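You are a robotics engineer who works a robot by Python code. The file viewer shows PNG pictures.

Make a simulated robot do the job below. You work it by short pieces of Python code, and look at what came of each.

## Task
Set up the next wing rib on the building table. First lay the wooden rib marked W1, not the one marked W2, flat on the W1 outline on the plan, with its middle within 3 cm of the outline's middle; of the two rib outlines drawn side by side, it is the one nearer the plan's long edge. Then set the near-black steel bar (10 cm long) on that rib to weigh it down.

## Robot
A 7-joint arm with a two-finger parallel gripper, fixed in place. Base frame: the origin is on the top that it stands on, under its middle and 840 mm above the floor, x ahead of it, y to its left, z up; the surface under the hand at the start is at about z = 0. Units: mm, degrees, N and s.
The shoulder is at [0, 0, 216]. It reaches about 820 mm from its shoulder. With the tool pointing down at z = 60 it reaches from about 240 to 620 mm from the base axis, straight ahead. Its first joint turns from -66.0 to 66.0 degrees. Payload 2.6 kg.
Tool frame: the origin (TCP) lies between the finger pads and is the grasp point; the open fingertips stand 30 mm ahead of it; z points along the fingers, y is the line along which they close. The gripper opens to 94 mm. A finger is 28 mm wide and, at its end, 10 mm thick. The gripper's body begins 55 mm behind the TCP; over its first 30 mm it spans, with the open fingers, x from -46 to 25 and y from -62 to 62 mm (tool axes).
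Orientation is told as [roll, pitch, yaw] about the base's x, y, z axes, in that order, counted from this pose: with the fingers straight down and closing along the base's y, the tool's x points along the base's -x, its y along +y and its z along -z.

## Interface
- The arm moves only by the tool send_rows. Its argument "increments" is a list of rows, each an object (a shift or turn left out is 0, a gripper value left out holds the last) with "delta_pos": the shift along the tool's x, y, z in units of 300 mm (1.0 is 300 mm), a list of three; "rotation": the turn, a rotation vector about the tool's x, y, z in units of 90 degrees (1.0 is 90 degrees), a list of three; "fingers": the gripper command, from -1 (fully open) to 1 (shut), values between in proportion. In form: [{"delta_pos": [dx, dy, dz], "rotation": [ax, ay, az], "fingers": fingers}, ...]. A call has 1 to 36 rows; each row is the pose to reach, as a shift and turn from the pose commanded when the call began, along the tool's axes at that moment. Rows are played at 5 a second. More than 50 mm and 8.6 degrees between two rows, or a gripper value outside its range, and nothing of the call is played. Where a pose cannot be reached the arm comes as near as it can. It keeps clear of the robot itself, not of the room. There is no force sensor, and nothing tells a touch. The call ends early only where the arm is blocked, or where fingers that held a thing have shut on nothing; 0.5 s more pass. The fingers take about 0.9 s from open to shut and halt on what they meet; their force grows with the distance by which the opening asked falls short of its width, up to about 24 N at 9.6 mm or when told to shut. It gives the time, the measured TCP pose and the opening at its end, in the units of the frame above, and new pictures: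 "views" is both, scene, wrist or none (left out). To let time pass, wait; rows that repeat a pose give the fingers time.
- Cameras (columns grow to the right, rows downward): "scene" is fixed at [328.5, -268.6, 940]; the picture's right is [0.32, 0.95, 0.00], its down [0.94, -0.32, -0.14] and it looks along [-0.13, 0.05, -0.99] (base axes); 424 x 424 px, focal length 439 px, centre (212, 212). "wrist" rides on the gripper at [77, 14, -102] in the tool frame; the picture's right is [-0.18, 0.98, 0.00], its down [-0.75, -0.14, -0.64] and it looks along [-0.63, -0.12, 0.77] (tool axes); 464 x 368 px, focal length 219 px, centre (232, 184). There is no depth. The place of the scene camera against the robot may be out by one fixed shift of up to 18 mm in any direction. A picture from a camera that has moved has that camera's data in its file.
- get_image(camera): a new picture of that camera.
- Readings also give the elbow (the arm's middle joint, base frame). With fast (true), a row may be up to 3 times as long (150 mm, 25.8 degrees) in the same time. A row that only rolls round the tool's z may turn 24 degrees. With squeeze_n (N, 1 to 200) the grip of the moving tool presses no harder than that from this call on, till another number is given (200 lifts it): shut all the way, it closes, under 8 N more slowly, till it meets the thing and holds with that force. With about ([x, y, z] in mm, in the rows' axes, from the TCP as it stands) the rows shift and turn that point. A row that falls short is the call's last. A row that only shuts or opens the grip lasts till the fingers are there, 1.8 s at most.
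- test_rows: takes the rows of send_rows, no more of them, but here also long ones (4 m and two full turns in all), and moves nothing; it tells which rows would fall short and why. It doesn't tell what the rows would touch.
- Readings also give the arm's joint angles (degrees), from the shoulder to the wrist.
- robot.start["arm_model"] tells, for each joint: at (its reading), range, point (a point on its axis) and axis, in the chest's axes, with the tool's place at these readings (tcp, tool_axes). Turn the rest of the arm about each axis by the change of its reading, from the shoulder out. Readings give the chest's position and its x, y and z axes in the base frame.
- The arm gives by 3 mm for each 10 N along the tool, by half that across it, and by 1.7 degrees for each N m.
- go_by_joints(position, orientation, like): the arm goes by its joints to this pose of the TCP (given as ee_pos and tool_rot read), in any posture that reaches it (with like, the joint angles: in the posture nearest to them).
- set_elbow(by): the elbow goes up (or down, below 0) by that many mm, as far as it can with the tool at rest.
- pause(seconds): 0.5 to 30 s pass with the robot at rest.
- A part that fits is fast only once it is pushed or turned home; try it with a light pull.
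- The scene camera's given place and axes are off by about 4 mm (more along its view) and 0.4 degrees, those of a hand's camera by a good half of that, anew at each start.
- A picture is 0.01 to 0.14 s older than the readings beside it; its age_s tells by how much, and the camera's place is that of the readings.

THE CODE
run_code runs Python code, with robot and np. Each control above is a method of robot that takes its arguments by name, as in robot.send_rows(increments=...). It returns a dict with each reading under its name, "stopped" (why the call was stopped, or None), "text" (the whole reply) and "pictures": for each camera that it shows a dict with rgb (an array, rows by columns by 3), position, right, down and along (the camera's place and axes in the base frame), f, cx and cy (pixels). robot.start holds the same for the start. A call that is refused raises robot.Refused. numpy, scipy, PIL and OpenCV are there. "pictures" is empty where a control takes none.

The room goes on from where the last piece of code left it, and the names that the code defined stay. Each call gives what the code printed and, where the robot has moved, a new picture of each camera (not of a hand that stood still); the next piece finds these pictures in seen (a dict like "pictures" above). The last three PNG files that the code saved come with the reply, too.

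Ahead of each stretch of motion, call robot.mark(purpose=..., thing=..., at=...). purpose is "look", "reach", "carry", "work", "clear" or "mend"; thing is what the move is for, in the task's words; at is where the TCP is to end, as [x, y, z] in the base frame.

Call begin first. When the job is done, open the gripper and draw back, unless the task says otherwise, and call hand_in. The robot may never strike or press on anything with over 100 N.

Request:
begin()

```text
The code runs in /workdir/runs/start0.
time: 0.0
ee_pos: [344.7, 13.8, 243.3]
tool_rot: [0.1, 0.0, 0.0]
finger_gap: 94.0
joint angles: [-3.0, 3.1, -0.7, 107.0, -23.8, 82.9, -21.6]
elbow: [43.8, 3.3, 525.4]
chest position: [-0.1, -0.5, 215.6]
chest axes: [[1.0, 0.0004, 0.0], [-0.0004, 1.0, 0.0], [0.0, 0.0, 1.0]]
at 0 s; pictures: scene, wrist
```

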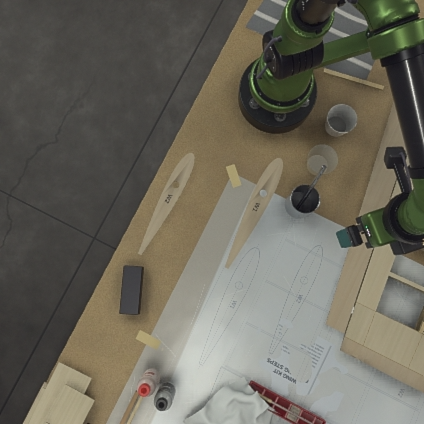

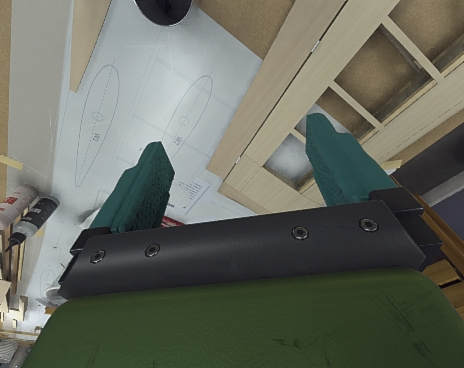

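```python
from PIL import Image
import cv2
print(robot.start.keys())
print(robot.start['arm_model'])
P=robot.start['pictures']
for k,v in P.items():
    print(k,{a:b for a,b in v.items() if a!='rgb'})
def crop(img,box,s,name):
    im=Image.fromarray(np.asarray(img).astype(np.uint8)).crop(box)
    im=im.resize((int(im.width*s),int(im.height*s)),Image.LANCZOS); im.save(name)
ims=[robot.get_image(camera='scene')['pictures']['scene'] for i in range(8)]
avg=np.mean([i['rgb'].astype(float) for i in ims],0)
S0=ims[0]; S0avg=avg
crop(avg,(100,130,350,400),4,'a.png')
crop(avg,(0,0,424,424),2.5,'b.png')
ims=[robot.get_image(camera='wrist')['pictures']['wrist'] for i in range(8)]
W0=ims[0]; W0avg=np.mean([i['rgb'].astype(float) for i in ims],0)
crop(W0avg,(0,0,260,260),4,'c.png')
```

```text
dict_keys(['stopped', 'text', 'time', 'ee_pos', 'tool_rot', 'finger_gap', 'joint angles', 'elbow', 'chest position', 'chest axes', 'pictures', 'arm_model'])
{'at': [-2.99, 3.05, -0.71, 106.97, -23.8, 82.93, -21.59], 'range': [[-64.0, 64.0], [-84.0, 118.0], [-147.0, 147.0], [2.0, 147.0], [-164.0, 164.0], [-164.0, 164.0], [-172.0, 172.0]], 'point': [[0.0, 0.0, -116.0], [0.0, 0.0, 0.0], [4.9, 0.3, 92.9], [44.2, 2.0, 308.1], [146.9, 6.1, 300.2], [344.8, 13.9, 228.1], [344.8, 13.9, 163.1]], 'axis': [[0.0, 0.0, -1.0], [-0.0522, 0.9986, 0.0], [0.0532, 0.0028, 0.9986], [-0.0399, 0.9992, -0.0007], [0.9388, 0.0372, -0.3424], [0.3184, 0.8053, -0.5002], [0.0, 0.0, -1.0]], 'slides': [False, False, False, False, False, False, False], 'tcp': [344.8, 13.9, 28.1], 'tool_axes': [[-1.0, -0.0004, 0.0], [-0.0004, 1.0, 0.0], [0.0, 0.0, -1.0]]}
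scene {'position': array([ 328.5, -268.6,  940. ]), 'right': array([0.3225, 0.9466, 0.    ]), 'down': array([ 0.9372, -0.3193, -0.14  ]), 'along': array([-0.1326,  0.0452, -0.9901]), 'f': 439.0, 'cx': 212.0, 'cy': 212.0, 'age_s': 0.034}
wrist {'position': array([266.7,  28.3, 347.6]), 'right': array([1.834e-01, 9.831e-01, 2.000e-04]), 'down': array([ 0.7533, -0.1407,  0.6424]), 'along': array([ 0.6316, -0.1177, -0.7664]), 'f': 219.3, 'cx': 232.0, 'cy': 184.0, 'age_s': 0.045}
at 0 s; pictures: a.png, b.png, c.png
```

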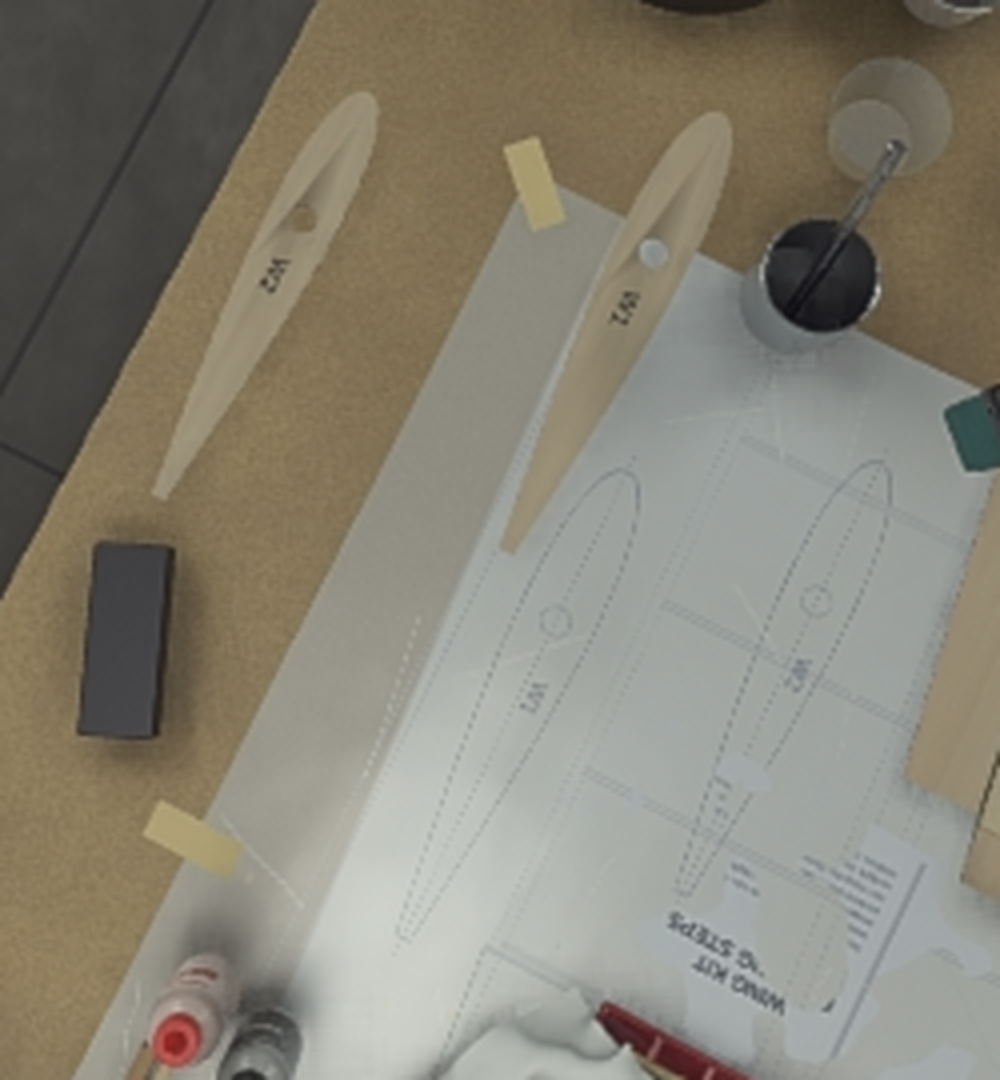

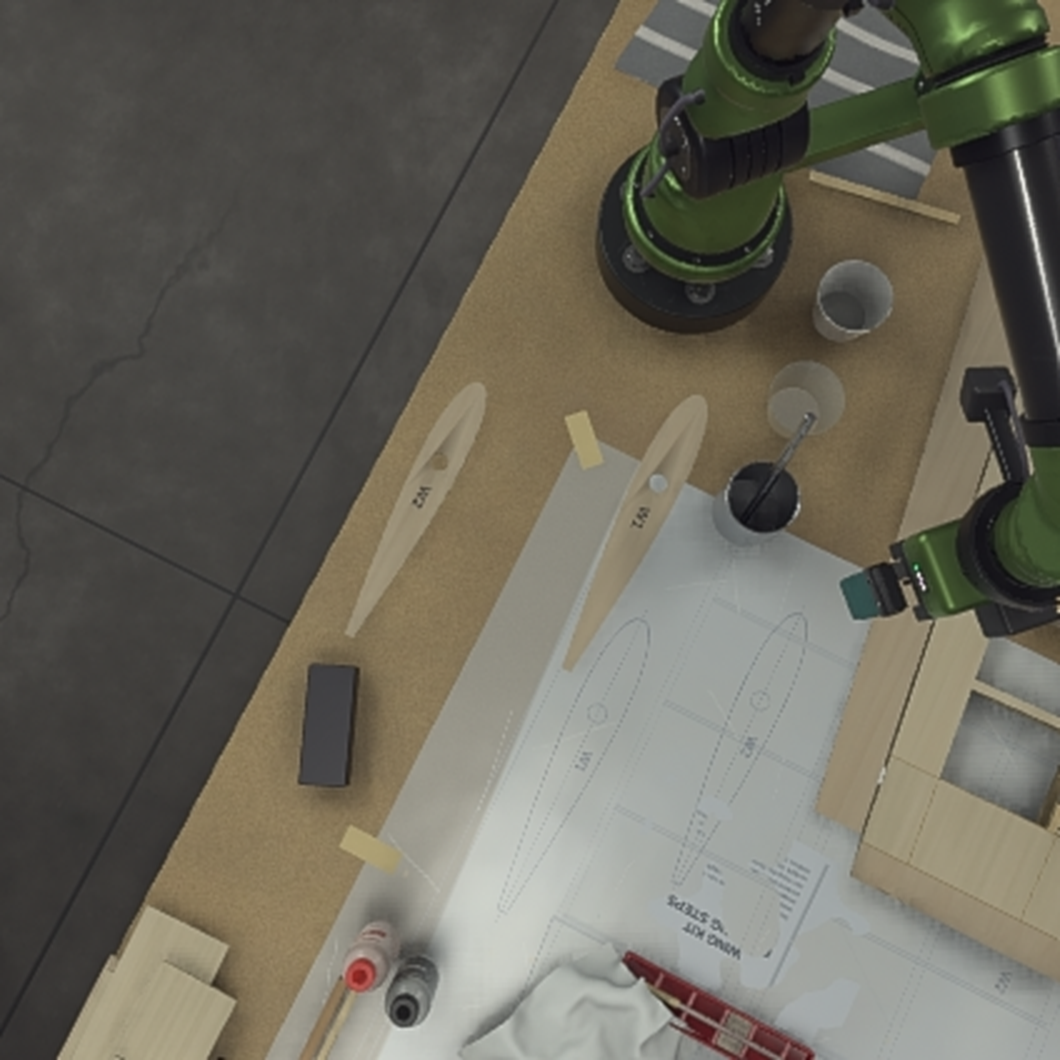

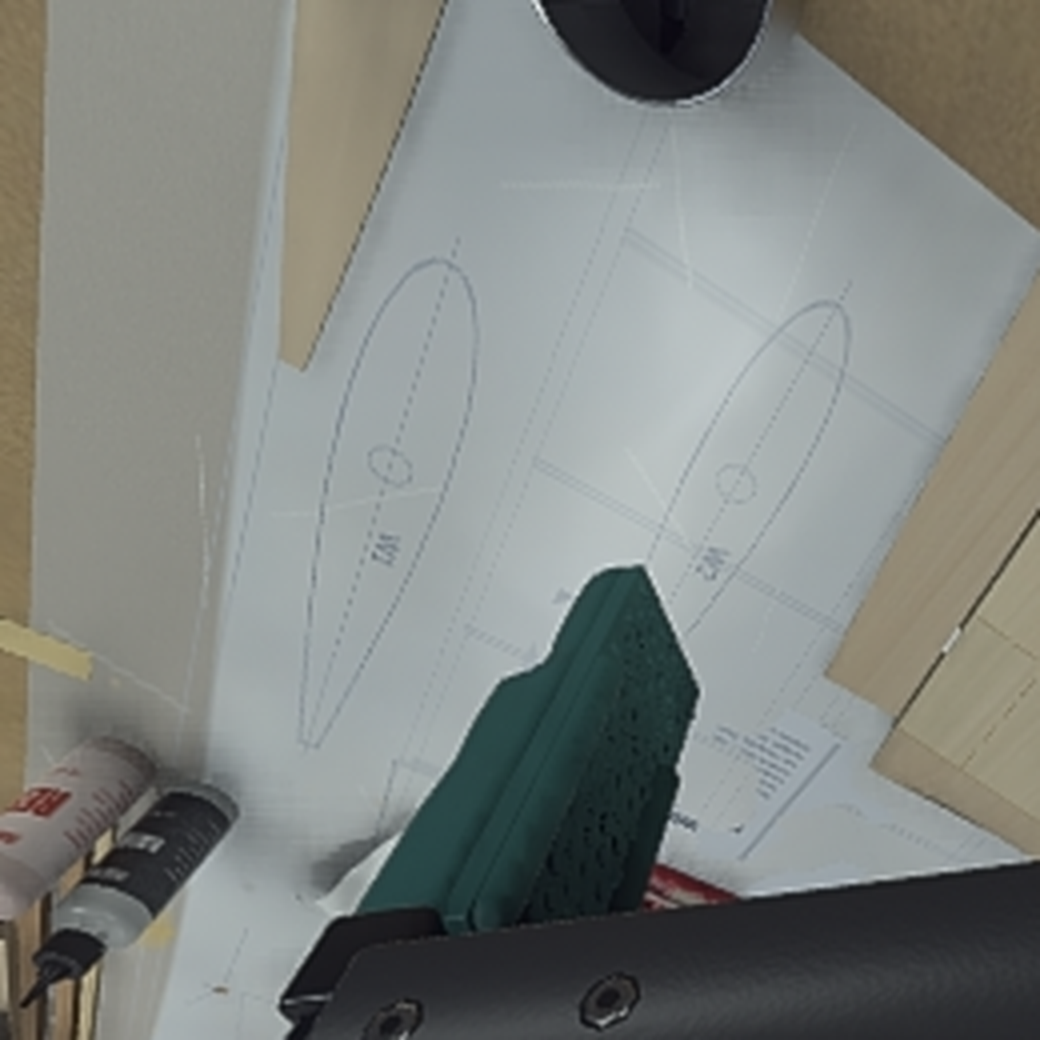

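```python
def ray(c,u,v):
    d=c['along']+c['right']*(u-c['cx'])/c['f']+c['down']*(v-c['cy'])/c['f']; return d
def bp(c,u,v,z=0):
    d=ray(c,u,v); return c['position']+d*(z-c['position'][2])/d[2]
def proj(c,p):
    q=np.asarray(p,float)-c['position']; w=q@c['along']
    return c['cx']+c['f']*(q@c['right'])/w, c['cy']+c['f']*(q@c['down'])/w
def ortho(c,img,x0,x1,y0,y1,z=0,s=2,name=None,grid=50):
    # rows = x increasing down; cols = y increasing right
    xs=np.arange(x0,x1,1/s); ys=np.arange(y0,y1,1/s)
    X,Y=np.meshgrid(xs,ys,indexing='ij')
    u,v=proj(c,np.stack([X,Y,np.full_like(X,z)],-1))
    o=cv2.remap(np.asarray(img).astype(np.float32),(u-.5).astype(np.float32),(v-.5).astype(np.float32),cv2.INTER_CUBIC)
    o=np.clip(o,0,255).astype(np.uint8).copy()
    if grid:
        for x in range(int(np.ceil(x0/grid))*grid,int(x1),grid):
            cv2.putText(o,str(x),(2,int((x-x0)*s)+4),0,.45,(255,255,0),1)
            for y in range(int(np.ceil(y0/grid))*grid,int(y1),grid):
                cv2.drawMarker(o,(int((y-y0)*s),int((x-x0)*s)),(255,0,0),cv2.MARKER_CROSS,7,1)
        for y in range(int(np.ceil(y0/grid))*grid,int(y1),grid):
            cv2.putText(o,str(y),(int((y-y0)*s)-18,12),0,.45,(255,255,0),1)
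    if name: Image.fromarray(o).save(name)
    return o
ortho(S0,S0avg,-100,600,-550,150,0,1.5,'a.png')
ortho(S0,S0avg,100,600,-450,50,0,2,'b.png')
ortho(W0,W0avg,100,600,-450,50,0,2,'c.png');
```

```text
at 0 s; pictures: a.png, b.png, c.png
```

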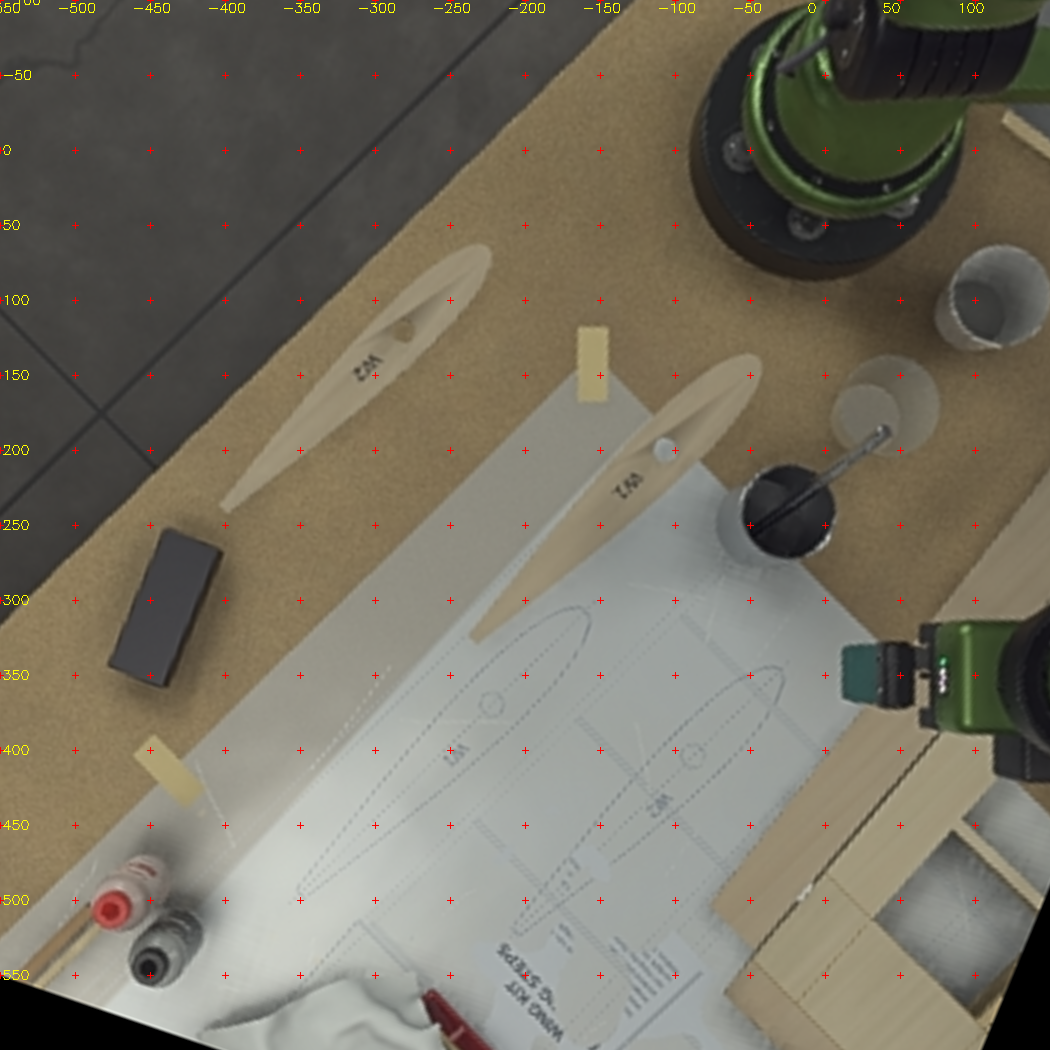

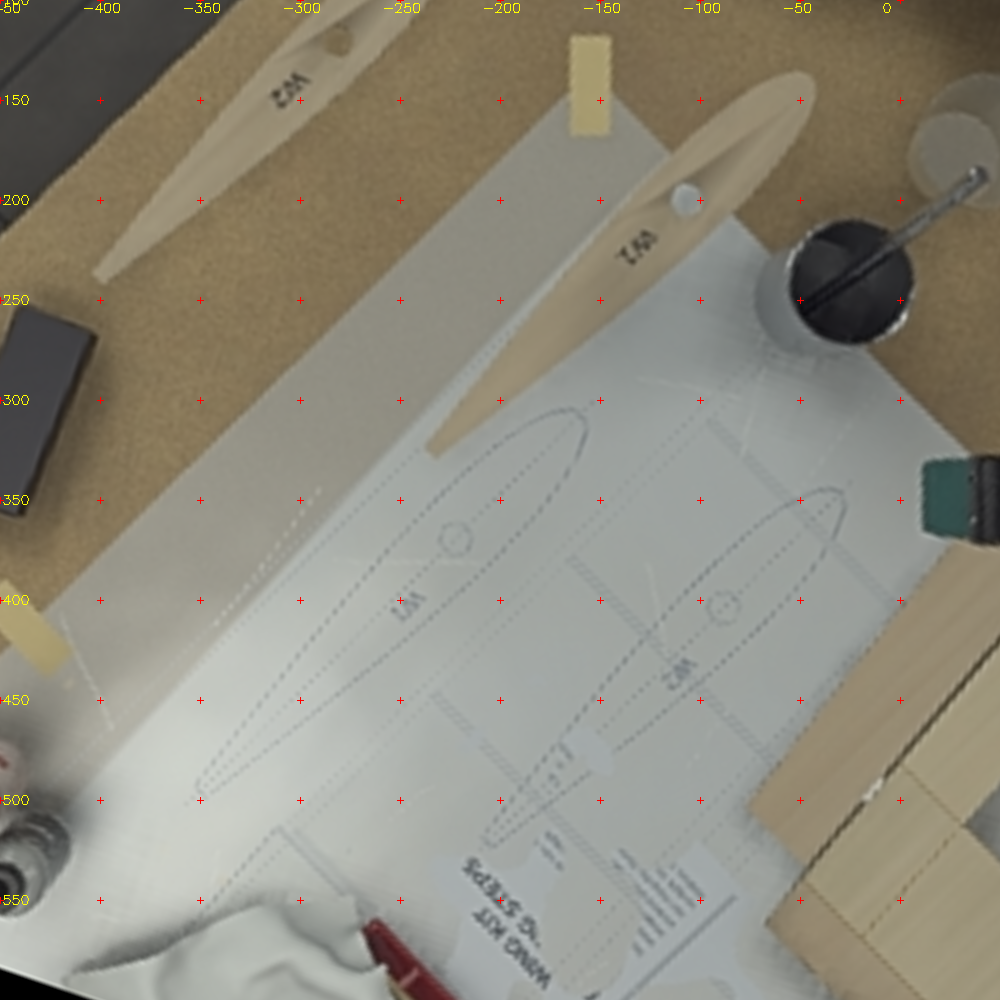

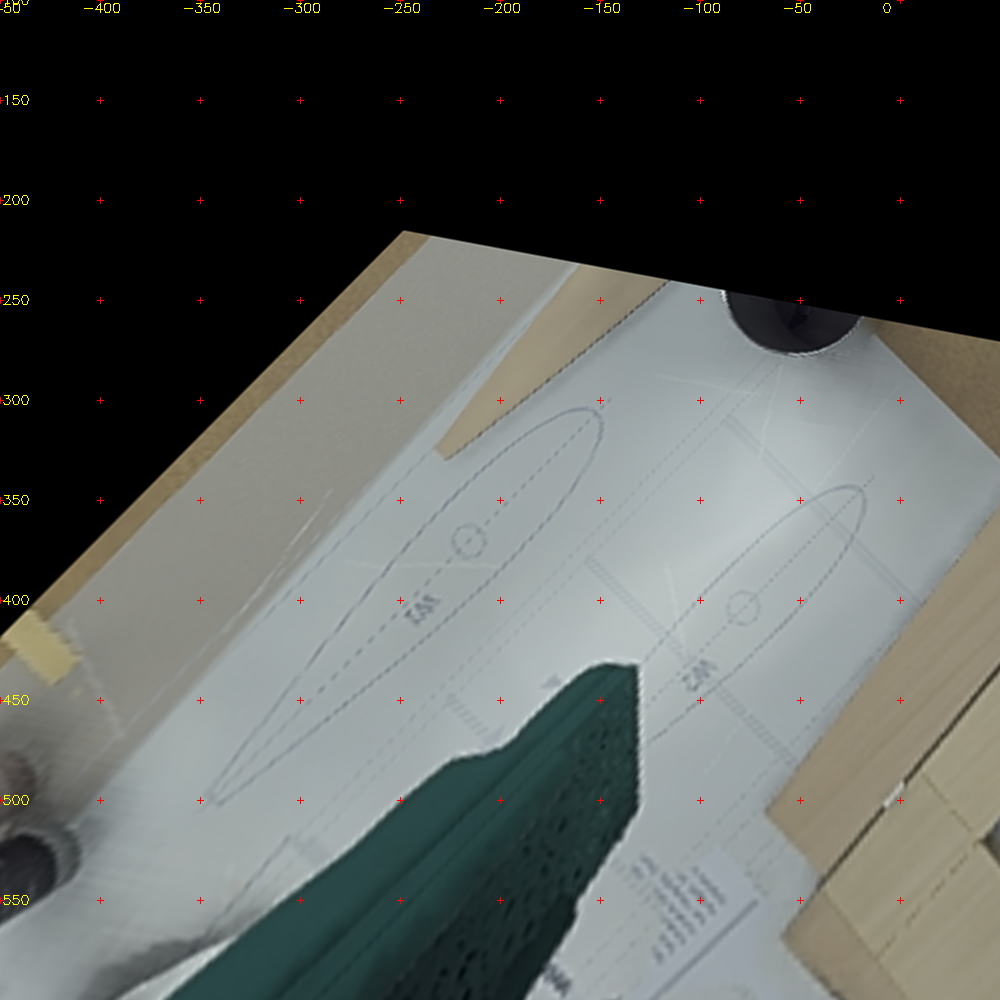

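```python
from scipy.spatial.transform import Rotation as Rot
from scipy.interpolate import CubicSpline, PchipInterpolator
R0=np.diag([-1.,1,-1])
def Rm(yaw): return Rot.from_euler('z',yaw,degrees=True).as_matrix()@R0
cmd={'p':np.array([344.7,13.8,243.5]),'yaw':0.0,'gap':94.}
def g2f(g): return float(np.clip(1-2*g/94,-1,1))
def mkrows(poses,base=None):
    b=base or cmd
    R=Rm(b['yaw']); rows=[]
    for q in poses:
        d=R.T@(np.array(q[:3])-b['p'])/300
        rv=Rot.from_matrix(R.T@Rm(q[3])).as_rotvec(degrees=True)/90
        r={'delta_pos':[float(x) for x in d],'rotation':[float(x) for x in rv]}
        if len(q)>4 and q[4] is not None: r['fingers']=g2f(q[4])
        rows.append(r)
    return rows
def bez(ctrl,n,yaw0,yaw1,g0=None,g1=None):
    from math import comb
    ctrl=np.array(ctrl,float); k=len(ctrl)-1
    t=np.linspace(0,1,400)
    B=sum(comb(k,i)*(t**i*(1-t)**(k-i))[:,None]*ctrl[i] for i in range(k+1))
    L=np.r_[0,np.cumsum(np.linalg.norm(np.diff(B,axis=0),axis=1))]
    out=[]
    for i in range(1,n+1):
        s=i/n; e=0.5-0.5*np.cos(np.pi*s)
        p=[np.interp(e*L[-1],L,B[:,j]) for j in range(3)]
        out.append(p+[yaw0+(yaw1-yaw0)*e]+([g0+(g1-g0)*e] if g0 is not None else []))
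    return out
def play(poses,**kw):
    r=robot.send_rows(increments=mkrows(poses),**kw)
    q=poses[-1]; cmd['p']=np.array(q[:3],float); cmd['yaw']=q[3]
    print(r['text']); print('stopped',r['stopped'])
    return r
def grab(cam,n=6):
    ims=[robot.get_image(camera=cam)['pictures'][cam] for i in range(n)]
    c=dict(ims[-1]); c['avg']=np.mean([i['rgb'].astype(float) for i in ims],0); return c
t=robot.test_rows(increments=mkrows([[260,-135,200,-40],[236,-135,100,-45],[236,-135,30.5,-45],[236,-135,80,-45],[405,-250,80,-45],[405,-250,31,-45],[405,-250,110,-45],[305,-430,110,-22],[305,-430,35,-22]]))
print(t['text'])
ortho(S0,S0avg,120,350,-260,-30,3,4.5,'a.png')
ortho(S0,S0avg,230,380,-510,-360,0,6,'b.png')
crop(W0avg,(50,0,130,100),10,'c.png')
```

```text
every row is in reach
at 0 s; pictures: scene, wrist, a.png, b.png, c.png
```

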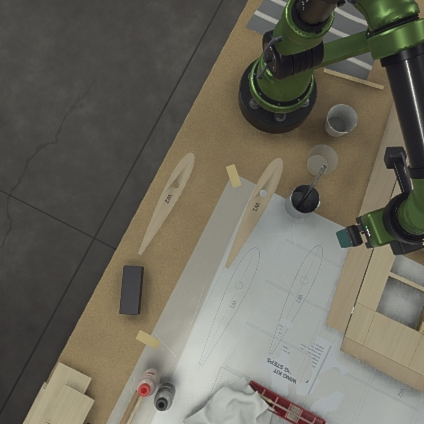

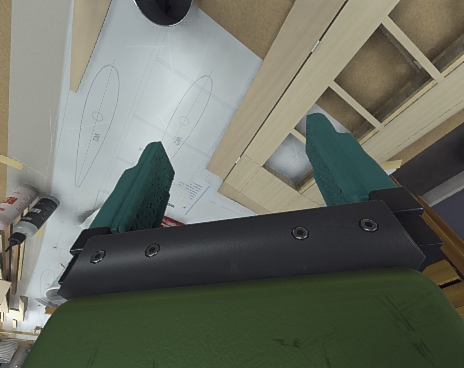

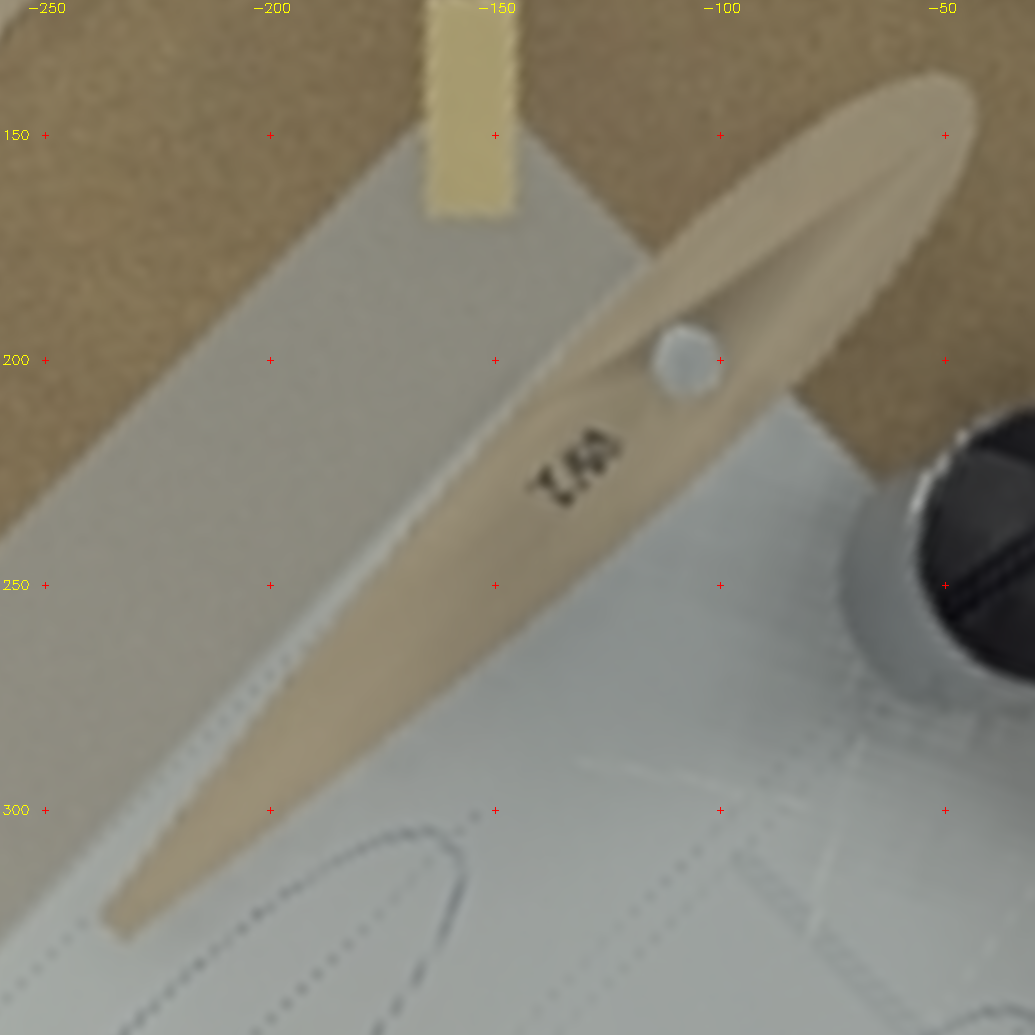

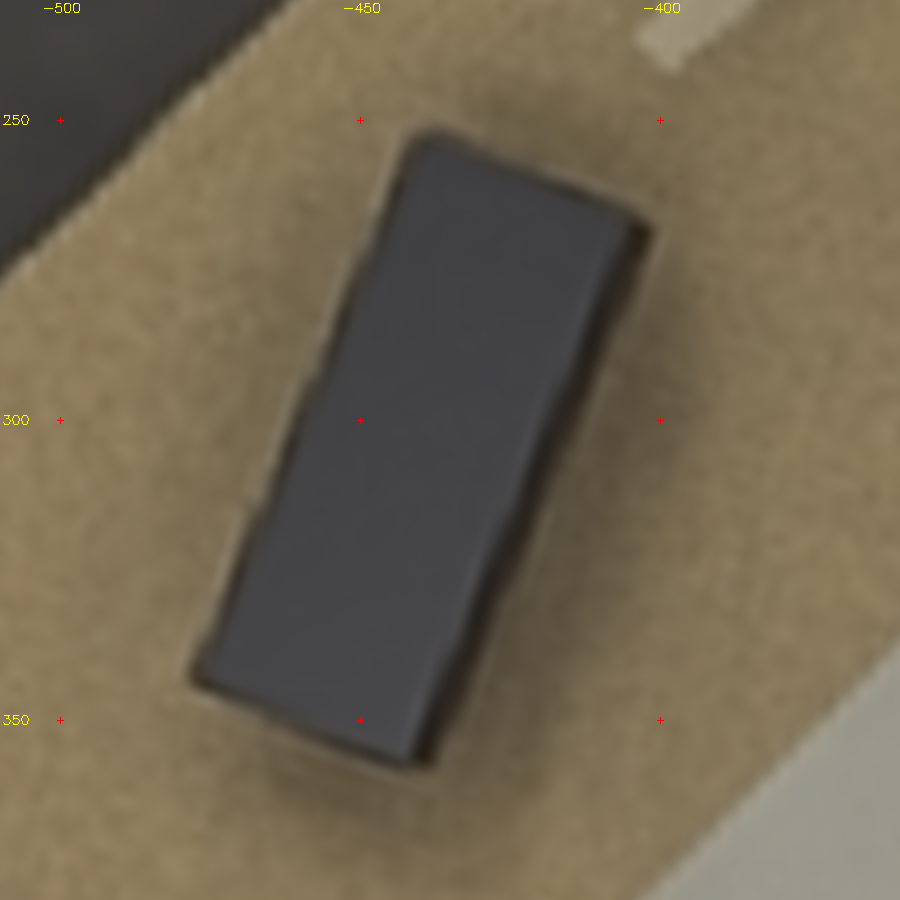

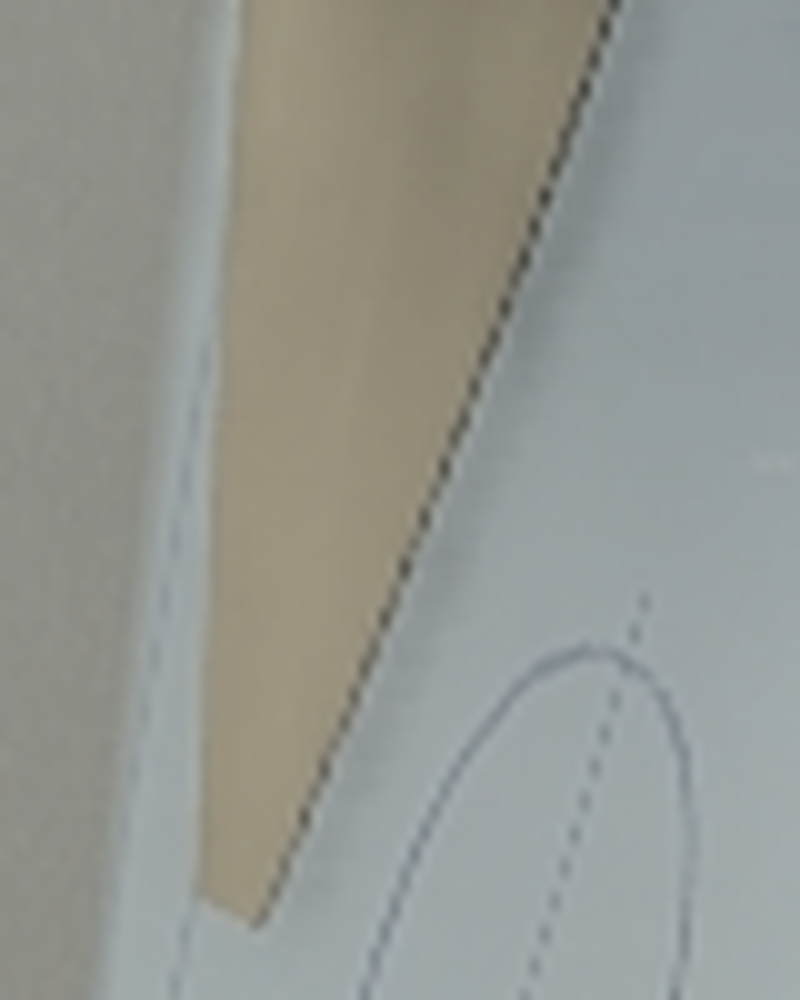

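```python
hov=[228,-127,110]
poses=bez([cmd['p'],[300,-110,245],[230,-130,225],hov],11,0,-45,94,64)
print(robot.test_rows(increments=mkrows(poses+[[225,-124,30,-45]]))['text'])
robot.mark(purpose='reach',thing='wooden rib marked W1',at=[228,-127,31])
r=play(poses)
W1=grab('wrist'); S1=grab('scene')
print({a:b for a,b in W1.items() if a not in('rgb','avg')})
ortho(W1,W1['avg'],120,370,-260,0,3,4,'a.png')
ortho(W1,W1['avg'],100,600,-450,50,0,2,'b.png')
crop(W1['avg'],(0,0,464,368),2.2,'c.png')
```

```text
every row is in reach
time: 2.8
ee_pos: [227.3, -127.1, 111.0]
tool_rot: [0.1, 0.0, -44.8]
finger_gap: 63.2
joint angles: [13.2, 1.5, -16.0, 137.3, -11.9, 48.1, 2.5]
elbow: [33.1, -16.8, 525.0]
joints allow a turn about the tool's z of: [170.0, -170.0]
chest position: [-0.1, -0.5, 215.6]
chest axes: [[1.0, 0.0, 0.0], [0.0, 1.0, 0.0], [0.0, 0.0, 1.0]]
stopped None
{'position': array([183.4, -62.4, 214.7]), 'right': array([ 8.239e-01,  5.667e-01, -2.000e-04]), 'down': array([ 0.4344, -0.6313,  0.6423]), 'along': array([ 0.3639, -0.5294, -0.7664]), 'f': 219.3, 'cx': 232.0, 'cy': 184.0, 'age_s': 0.032}
at 3 s; pictures: scene, wrist, a.png, b.png, c.png
```

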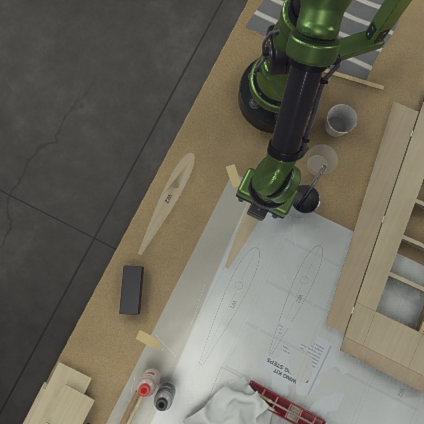

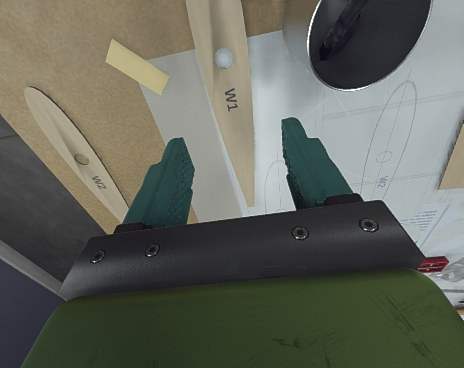

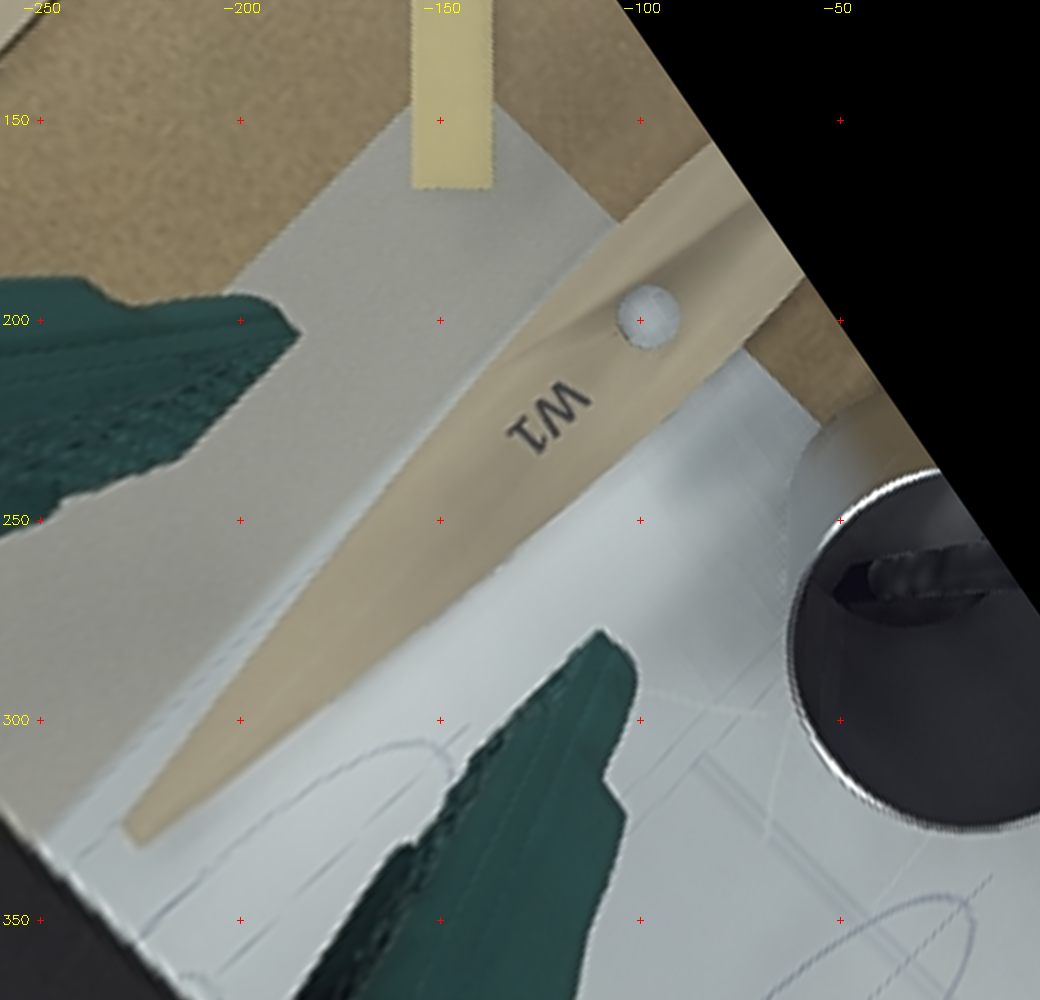

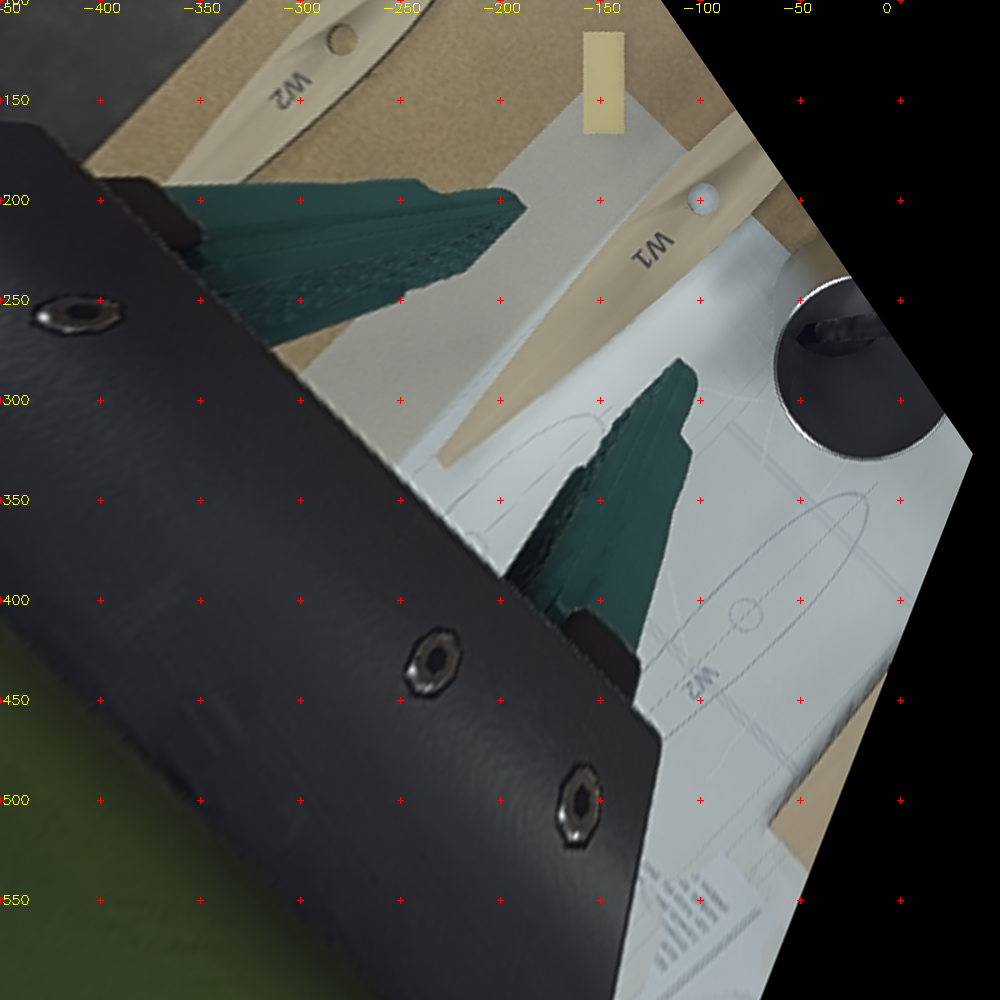

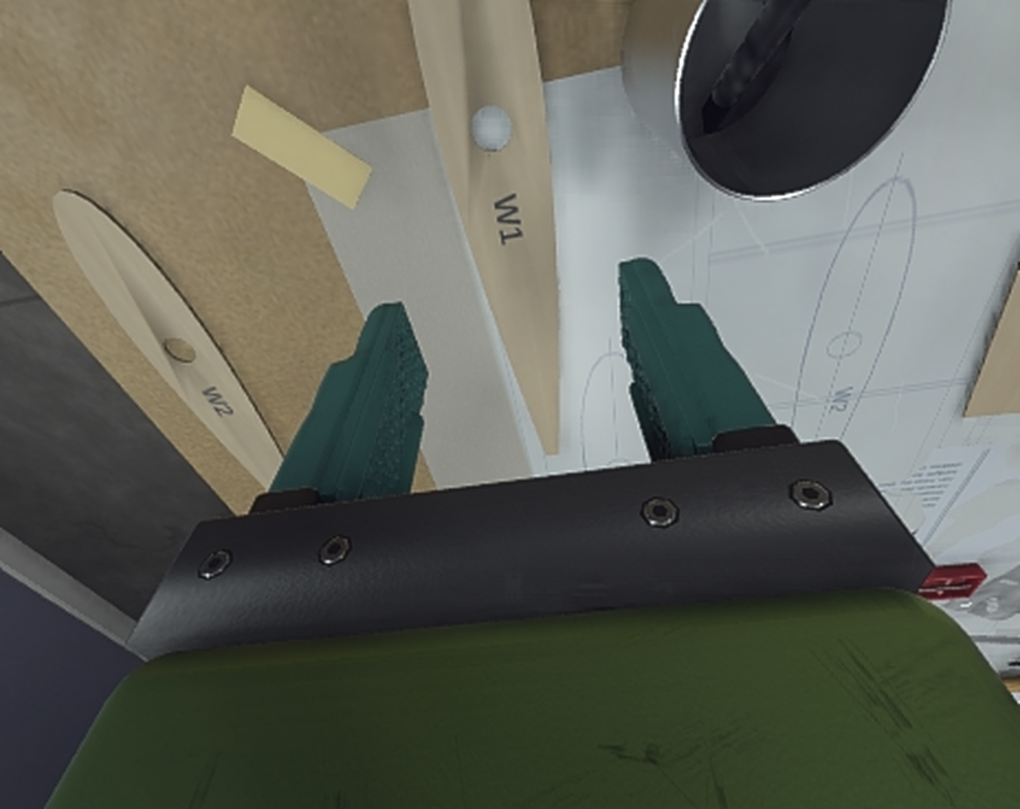

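```python
ortho(W1,W1['avg'],50,200,-350,-200,0,7,'a.png')
crop(W1['avg'],(10,70,140,230),7,'b.png')
crop(W1['avg'],(140,100,340,220),5,'c.png')
def fk(q):
    m=robot.start['arm_model']; T=np.eye(4)
    for a,a0,p,ax in zip(q,m['at'],m['point'],m['axis']):
        ax=np.array(ax)/np.linalg.norm(ax); R=Rot.from_rotvec(ax*np.radians(a-a0)).as_matrix(); M=np.eye(4); M[:3,:3]=R; M[:3,3]=np.array(p)-R@np.array(p); T=T@M
    return (T@np.r_[m['tcp'],1])[:3]+robot.start['chest position']
print(fk(r['joint angles']))
g=robot.get_image(camera='wrist'); print(g['text'])
```

```text
[ 227.84039873 -126.97828891  110.0865869 ]
taken
at 3 s; pictures: a.png, b.png, c.png
```

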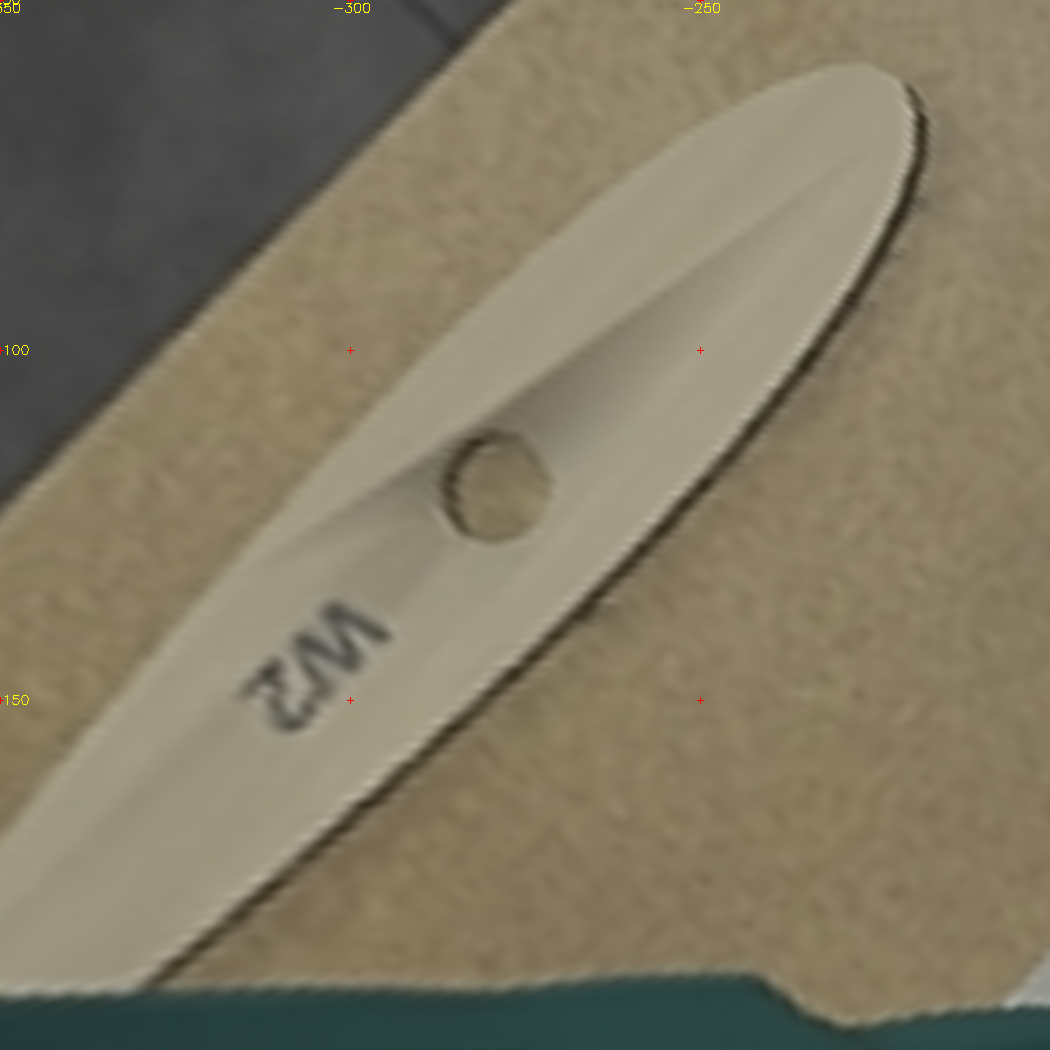

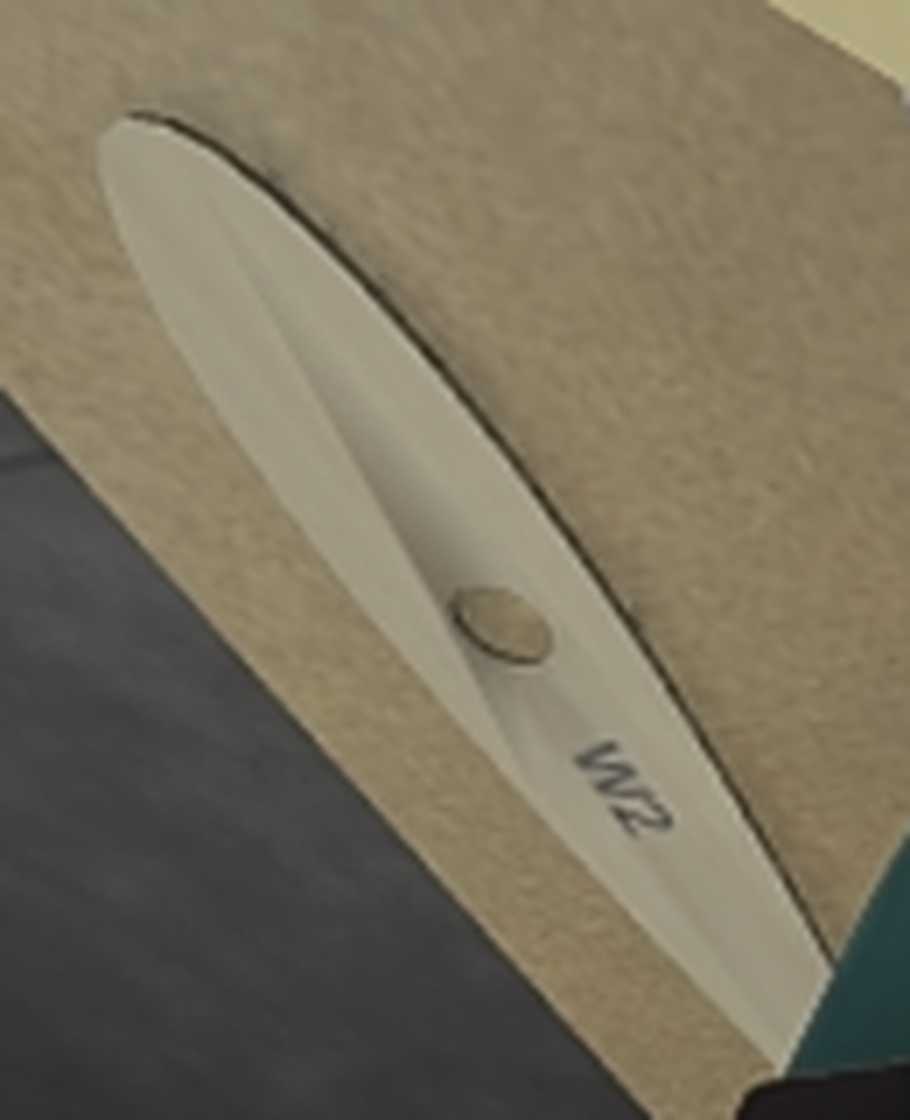

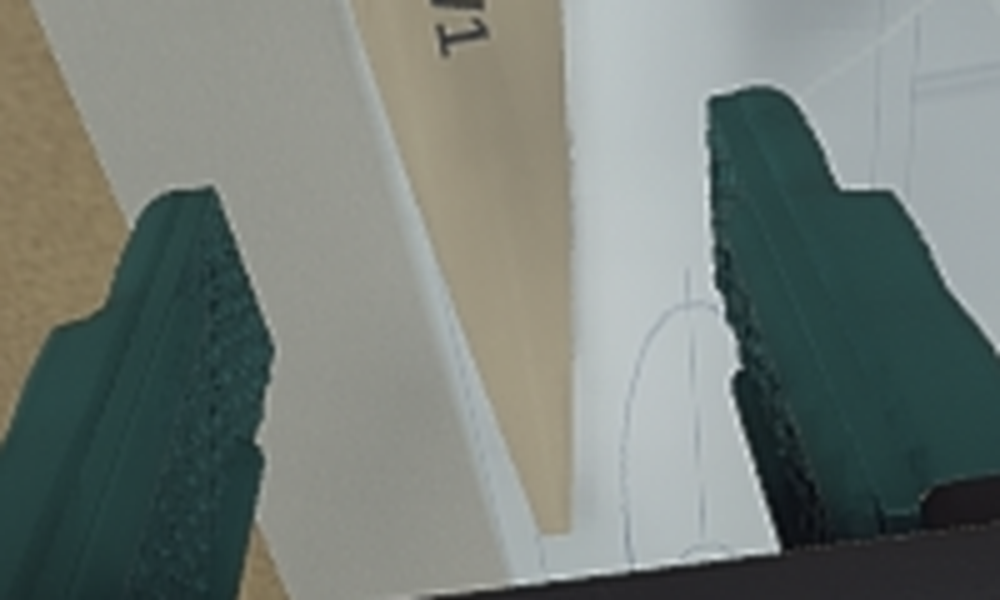

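```python
gp=[224,-125,30.0]
robot.mark(purpose='reach',thing='wooden rib marked W1',at=gp)
r=play(bez([cmd['p'],[224,-125,70],gp],7,-45,-45))
print(fk(r['joint angles']))
W2=grab('wrist')
print({a:b for a,b in W2.items() if a not in('rgb','avg')})
ortho(W2,W2['avg'],120,370,-260,0,3,4,'a.png')
crop(W2['avg'],(120,40,360,230),4.5,'c.png')
```

```text
time: 4.6
ee_pos: [223.9, -124.8, 30.3]
tool_rot: [0.1, 0.0, -44.7]
finger_gap: 63.2
joint angles: [16.5, 16.4, -13.3, 141.6, 3.0, 26.4, -0.2]
elbow: [108.3, -38.0, 505.4]
joints allow a turn about the tool's z of: [300.0, -200.0]
chest position: [-0.1, -0.5, 215.6]
chest axes: [[1.0, 0.0, 0.0], [0.0, 1.0, 0.0], [0.0, 0.0, 1.0]]
stopped None
[ 223.34580175 -124.68668176   29.94323649]
{'position': array([179.5, -59.4, 132.7]), 'right': array([8.223e-01, 5.690e-01, 5.000e-04]), 'down': array([ 0.4361, -0.6307,  0.642 ]), 'along': array([ 0.3656, -0.5276, -0.7667]), 'f': 219.3, 'cx': 232.0, 'cy': 184.0, 'age_s': 0.044}
at 5 s; pictures: scene, wrist, a.png, c.png
```

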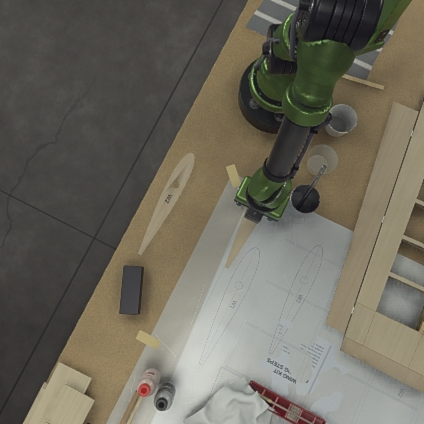

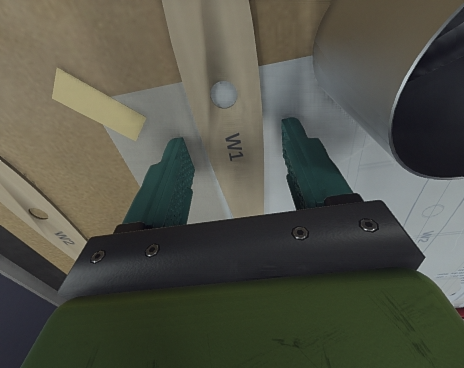

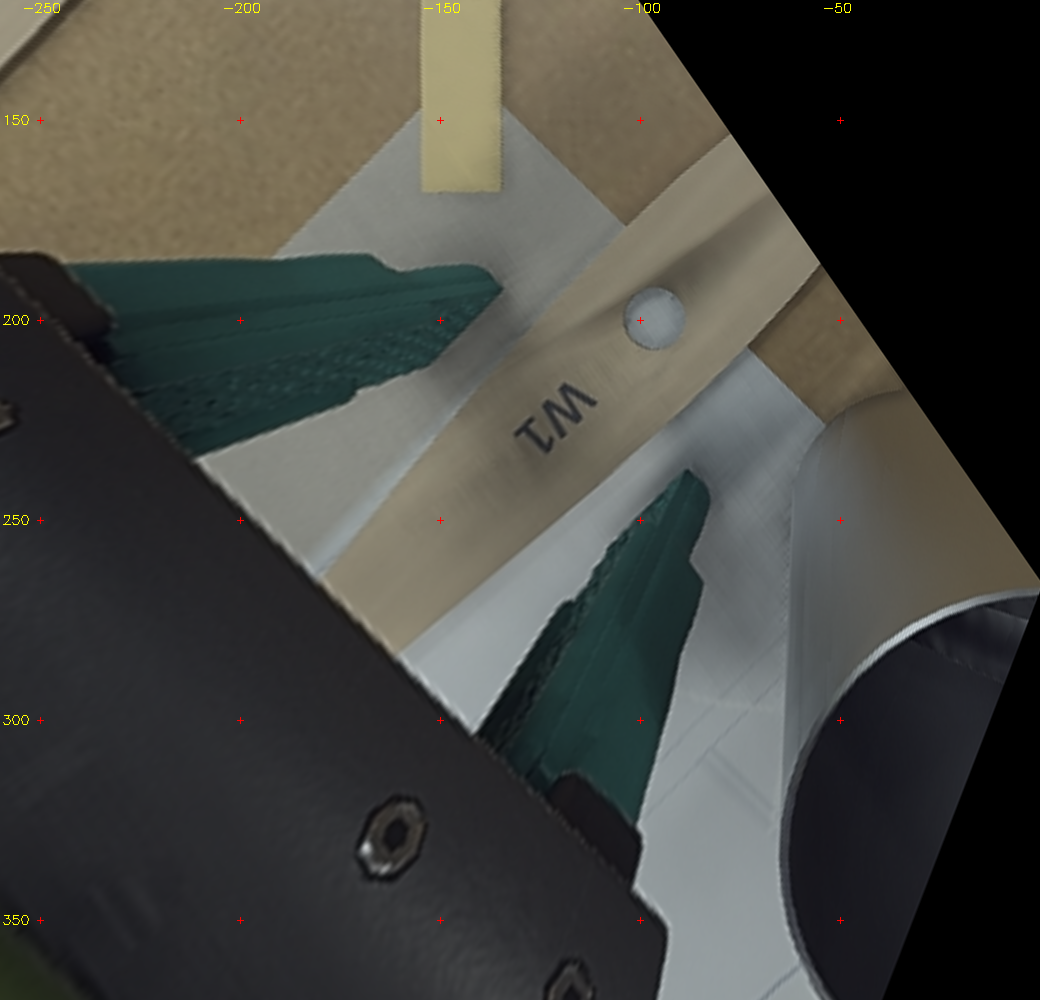

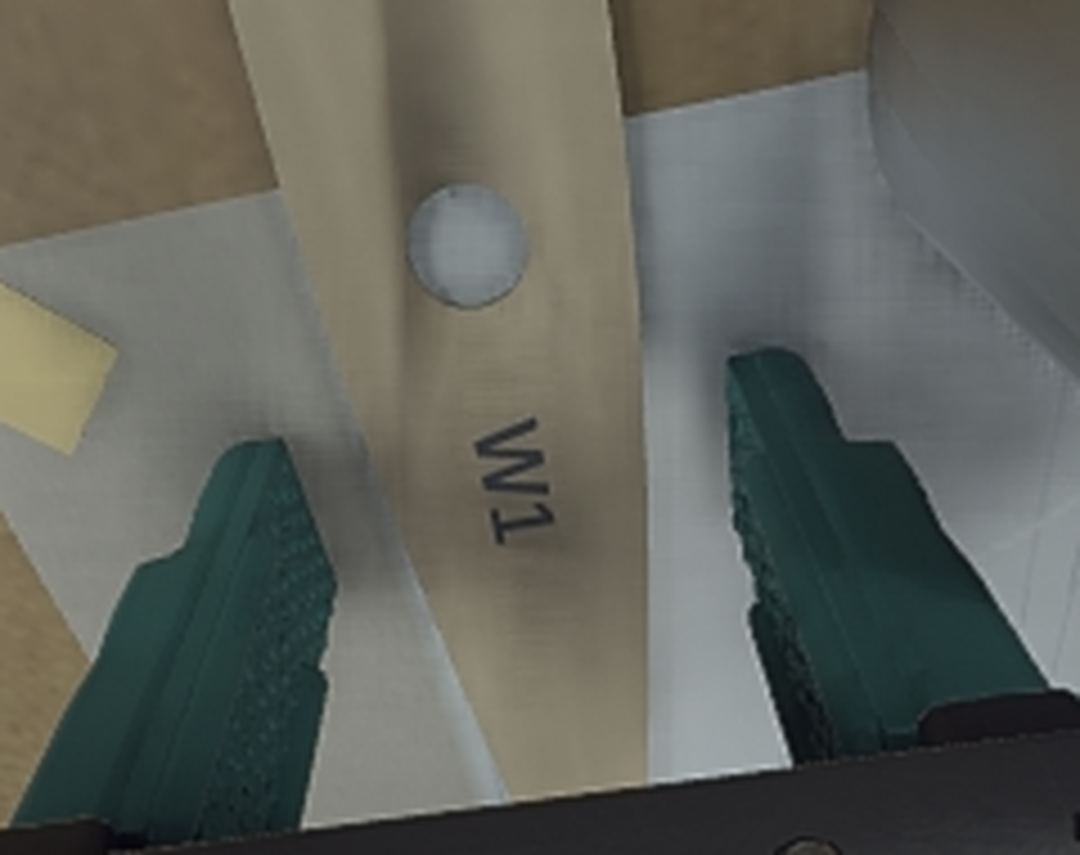

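```python
r=robot.send_rows(increments=[{'fingers':1}],squeeze_n=10)
print(r['text'])
W3=grab('wrist')
ortho(W3,W3['avg'],120,370,-260,0,3,4,'a.png')
crop(W3['avg'],(120,40,360,230),4.5,'c.png')
```

```text
time: 6.3
ee_pos: [224.8, -125.5, 30.0]
tool_rot: [0.1, 0.0, -44.7]
finger_gap: 40.2
joint angles: [16.5, 16.5, -13.3, 141.4, 3.0, 26.4, -0.2]
elbow: [109.2, -40.7, 502.8]
joints allow a turn about the tool's z of: [300.0, -200.0]
chest position: [-0.1, -0.5, 215.6]
chest axes: [[1.0, 0.0, 0.0], [0.0, 1.0, 0.0], [0.0, 0.0, 1.0]]
at 6 s; pictures: scene, wrist, a.png, c.png
```

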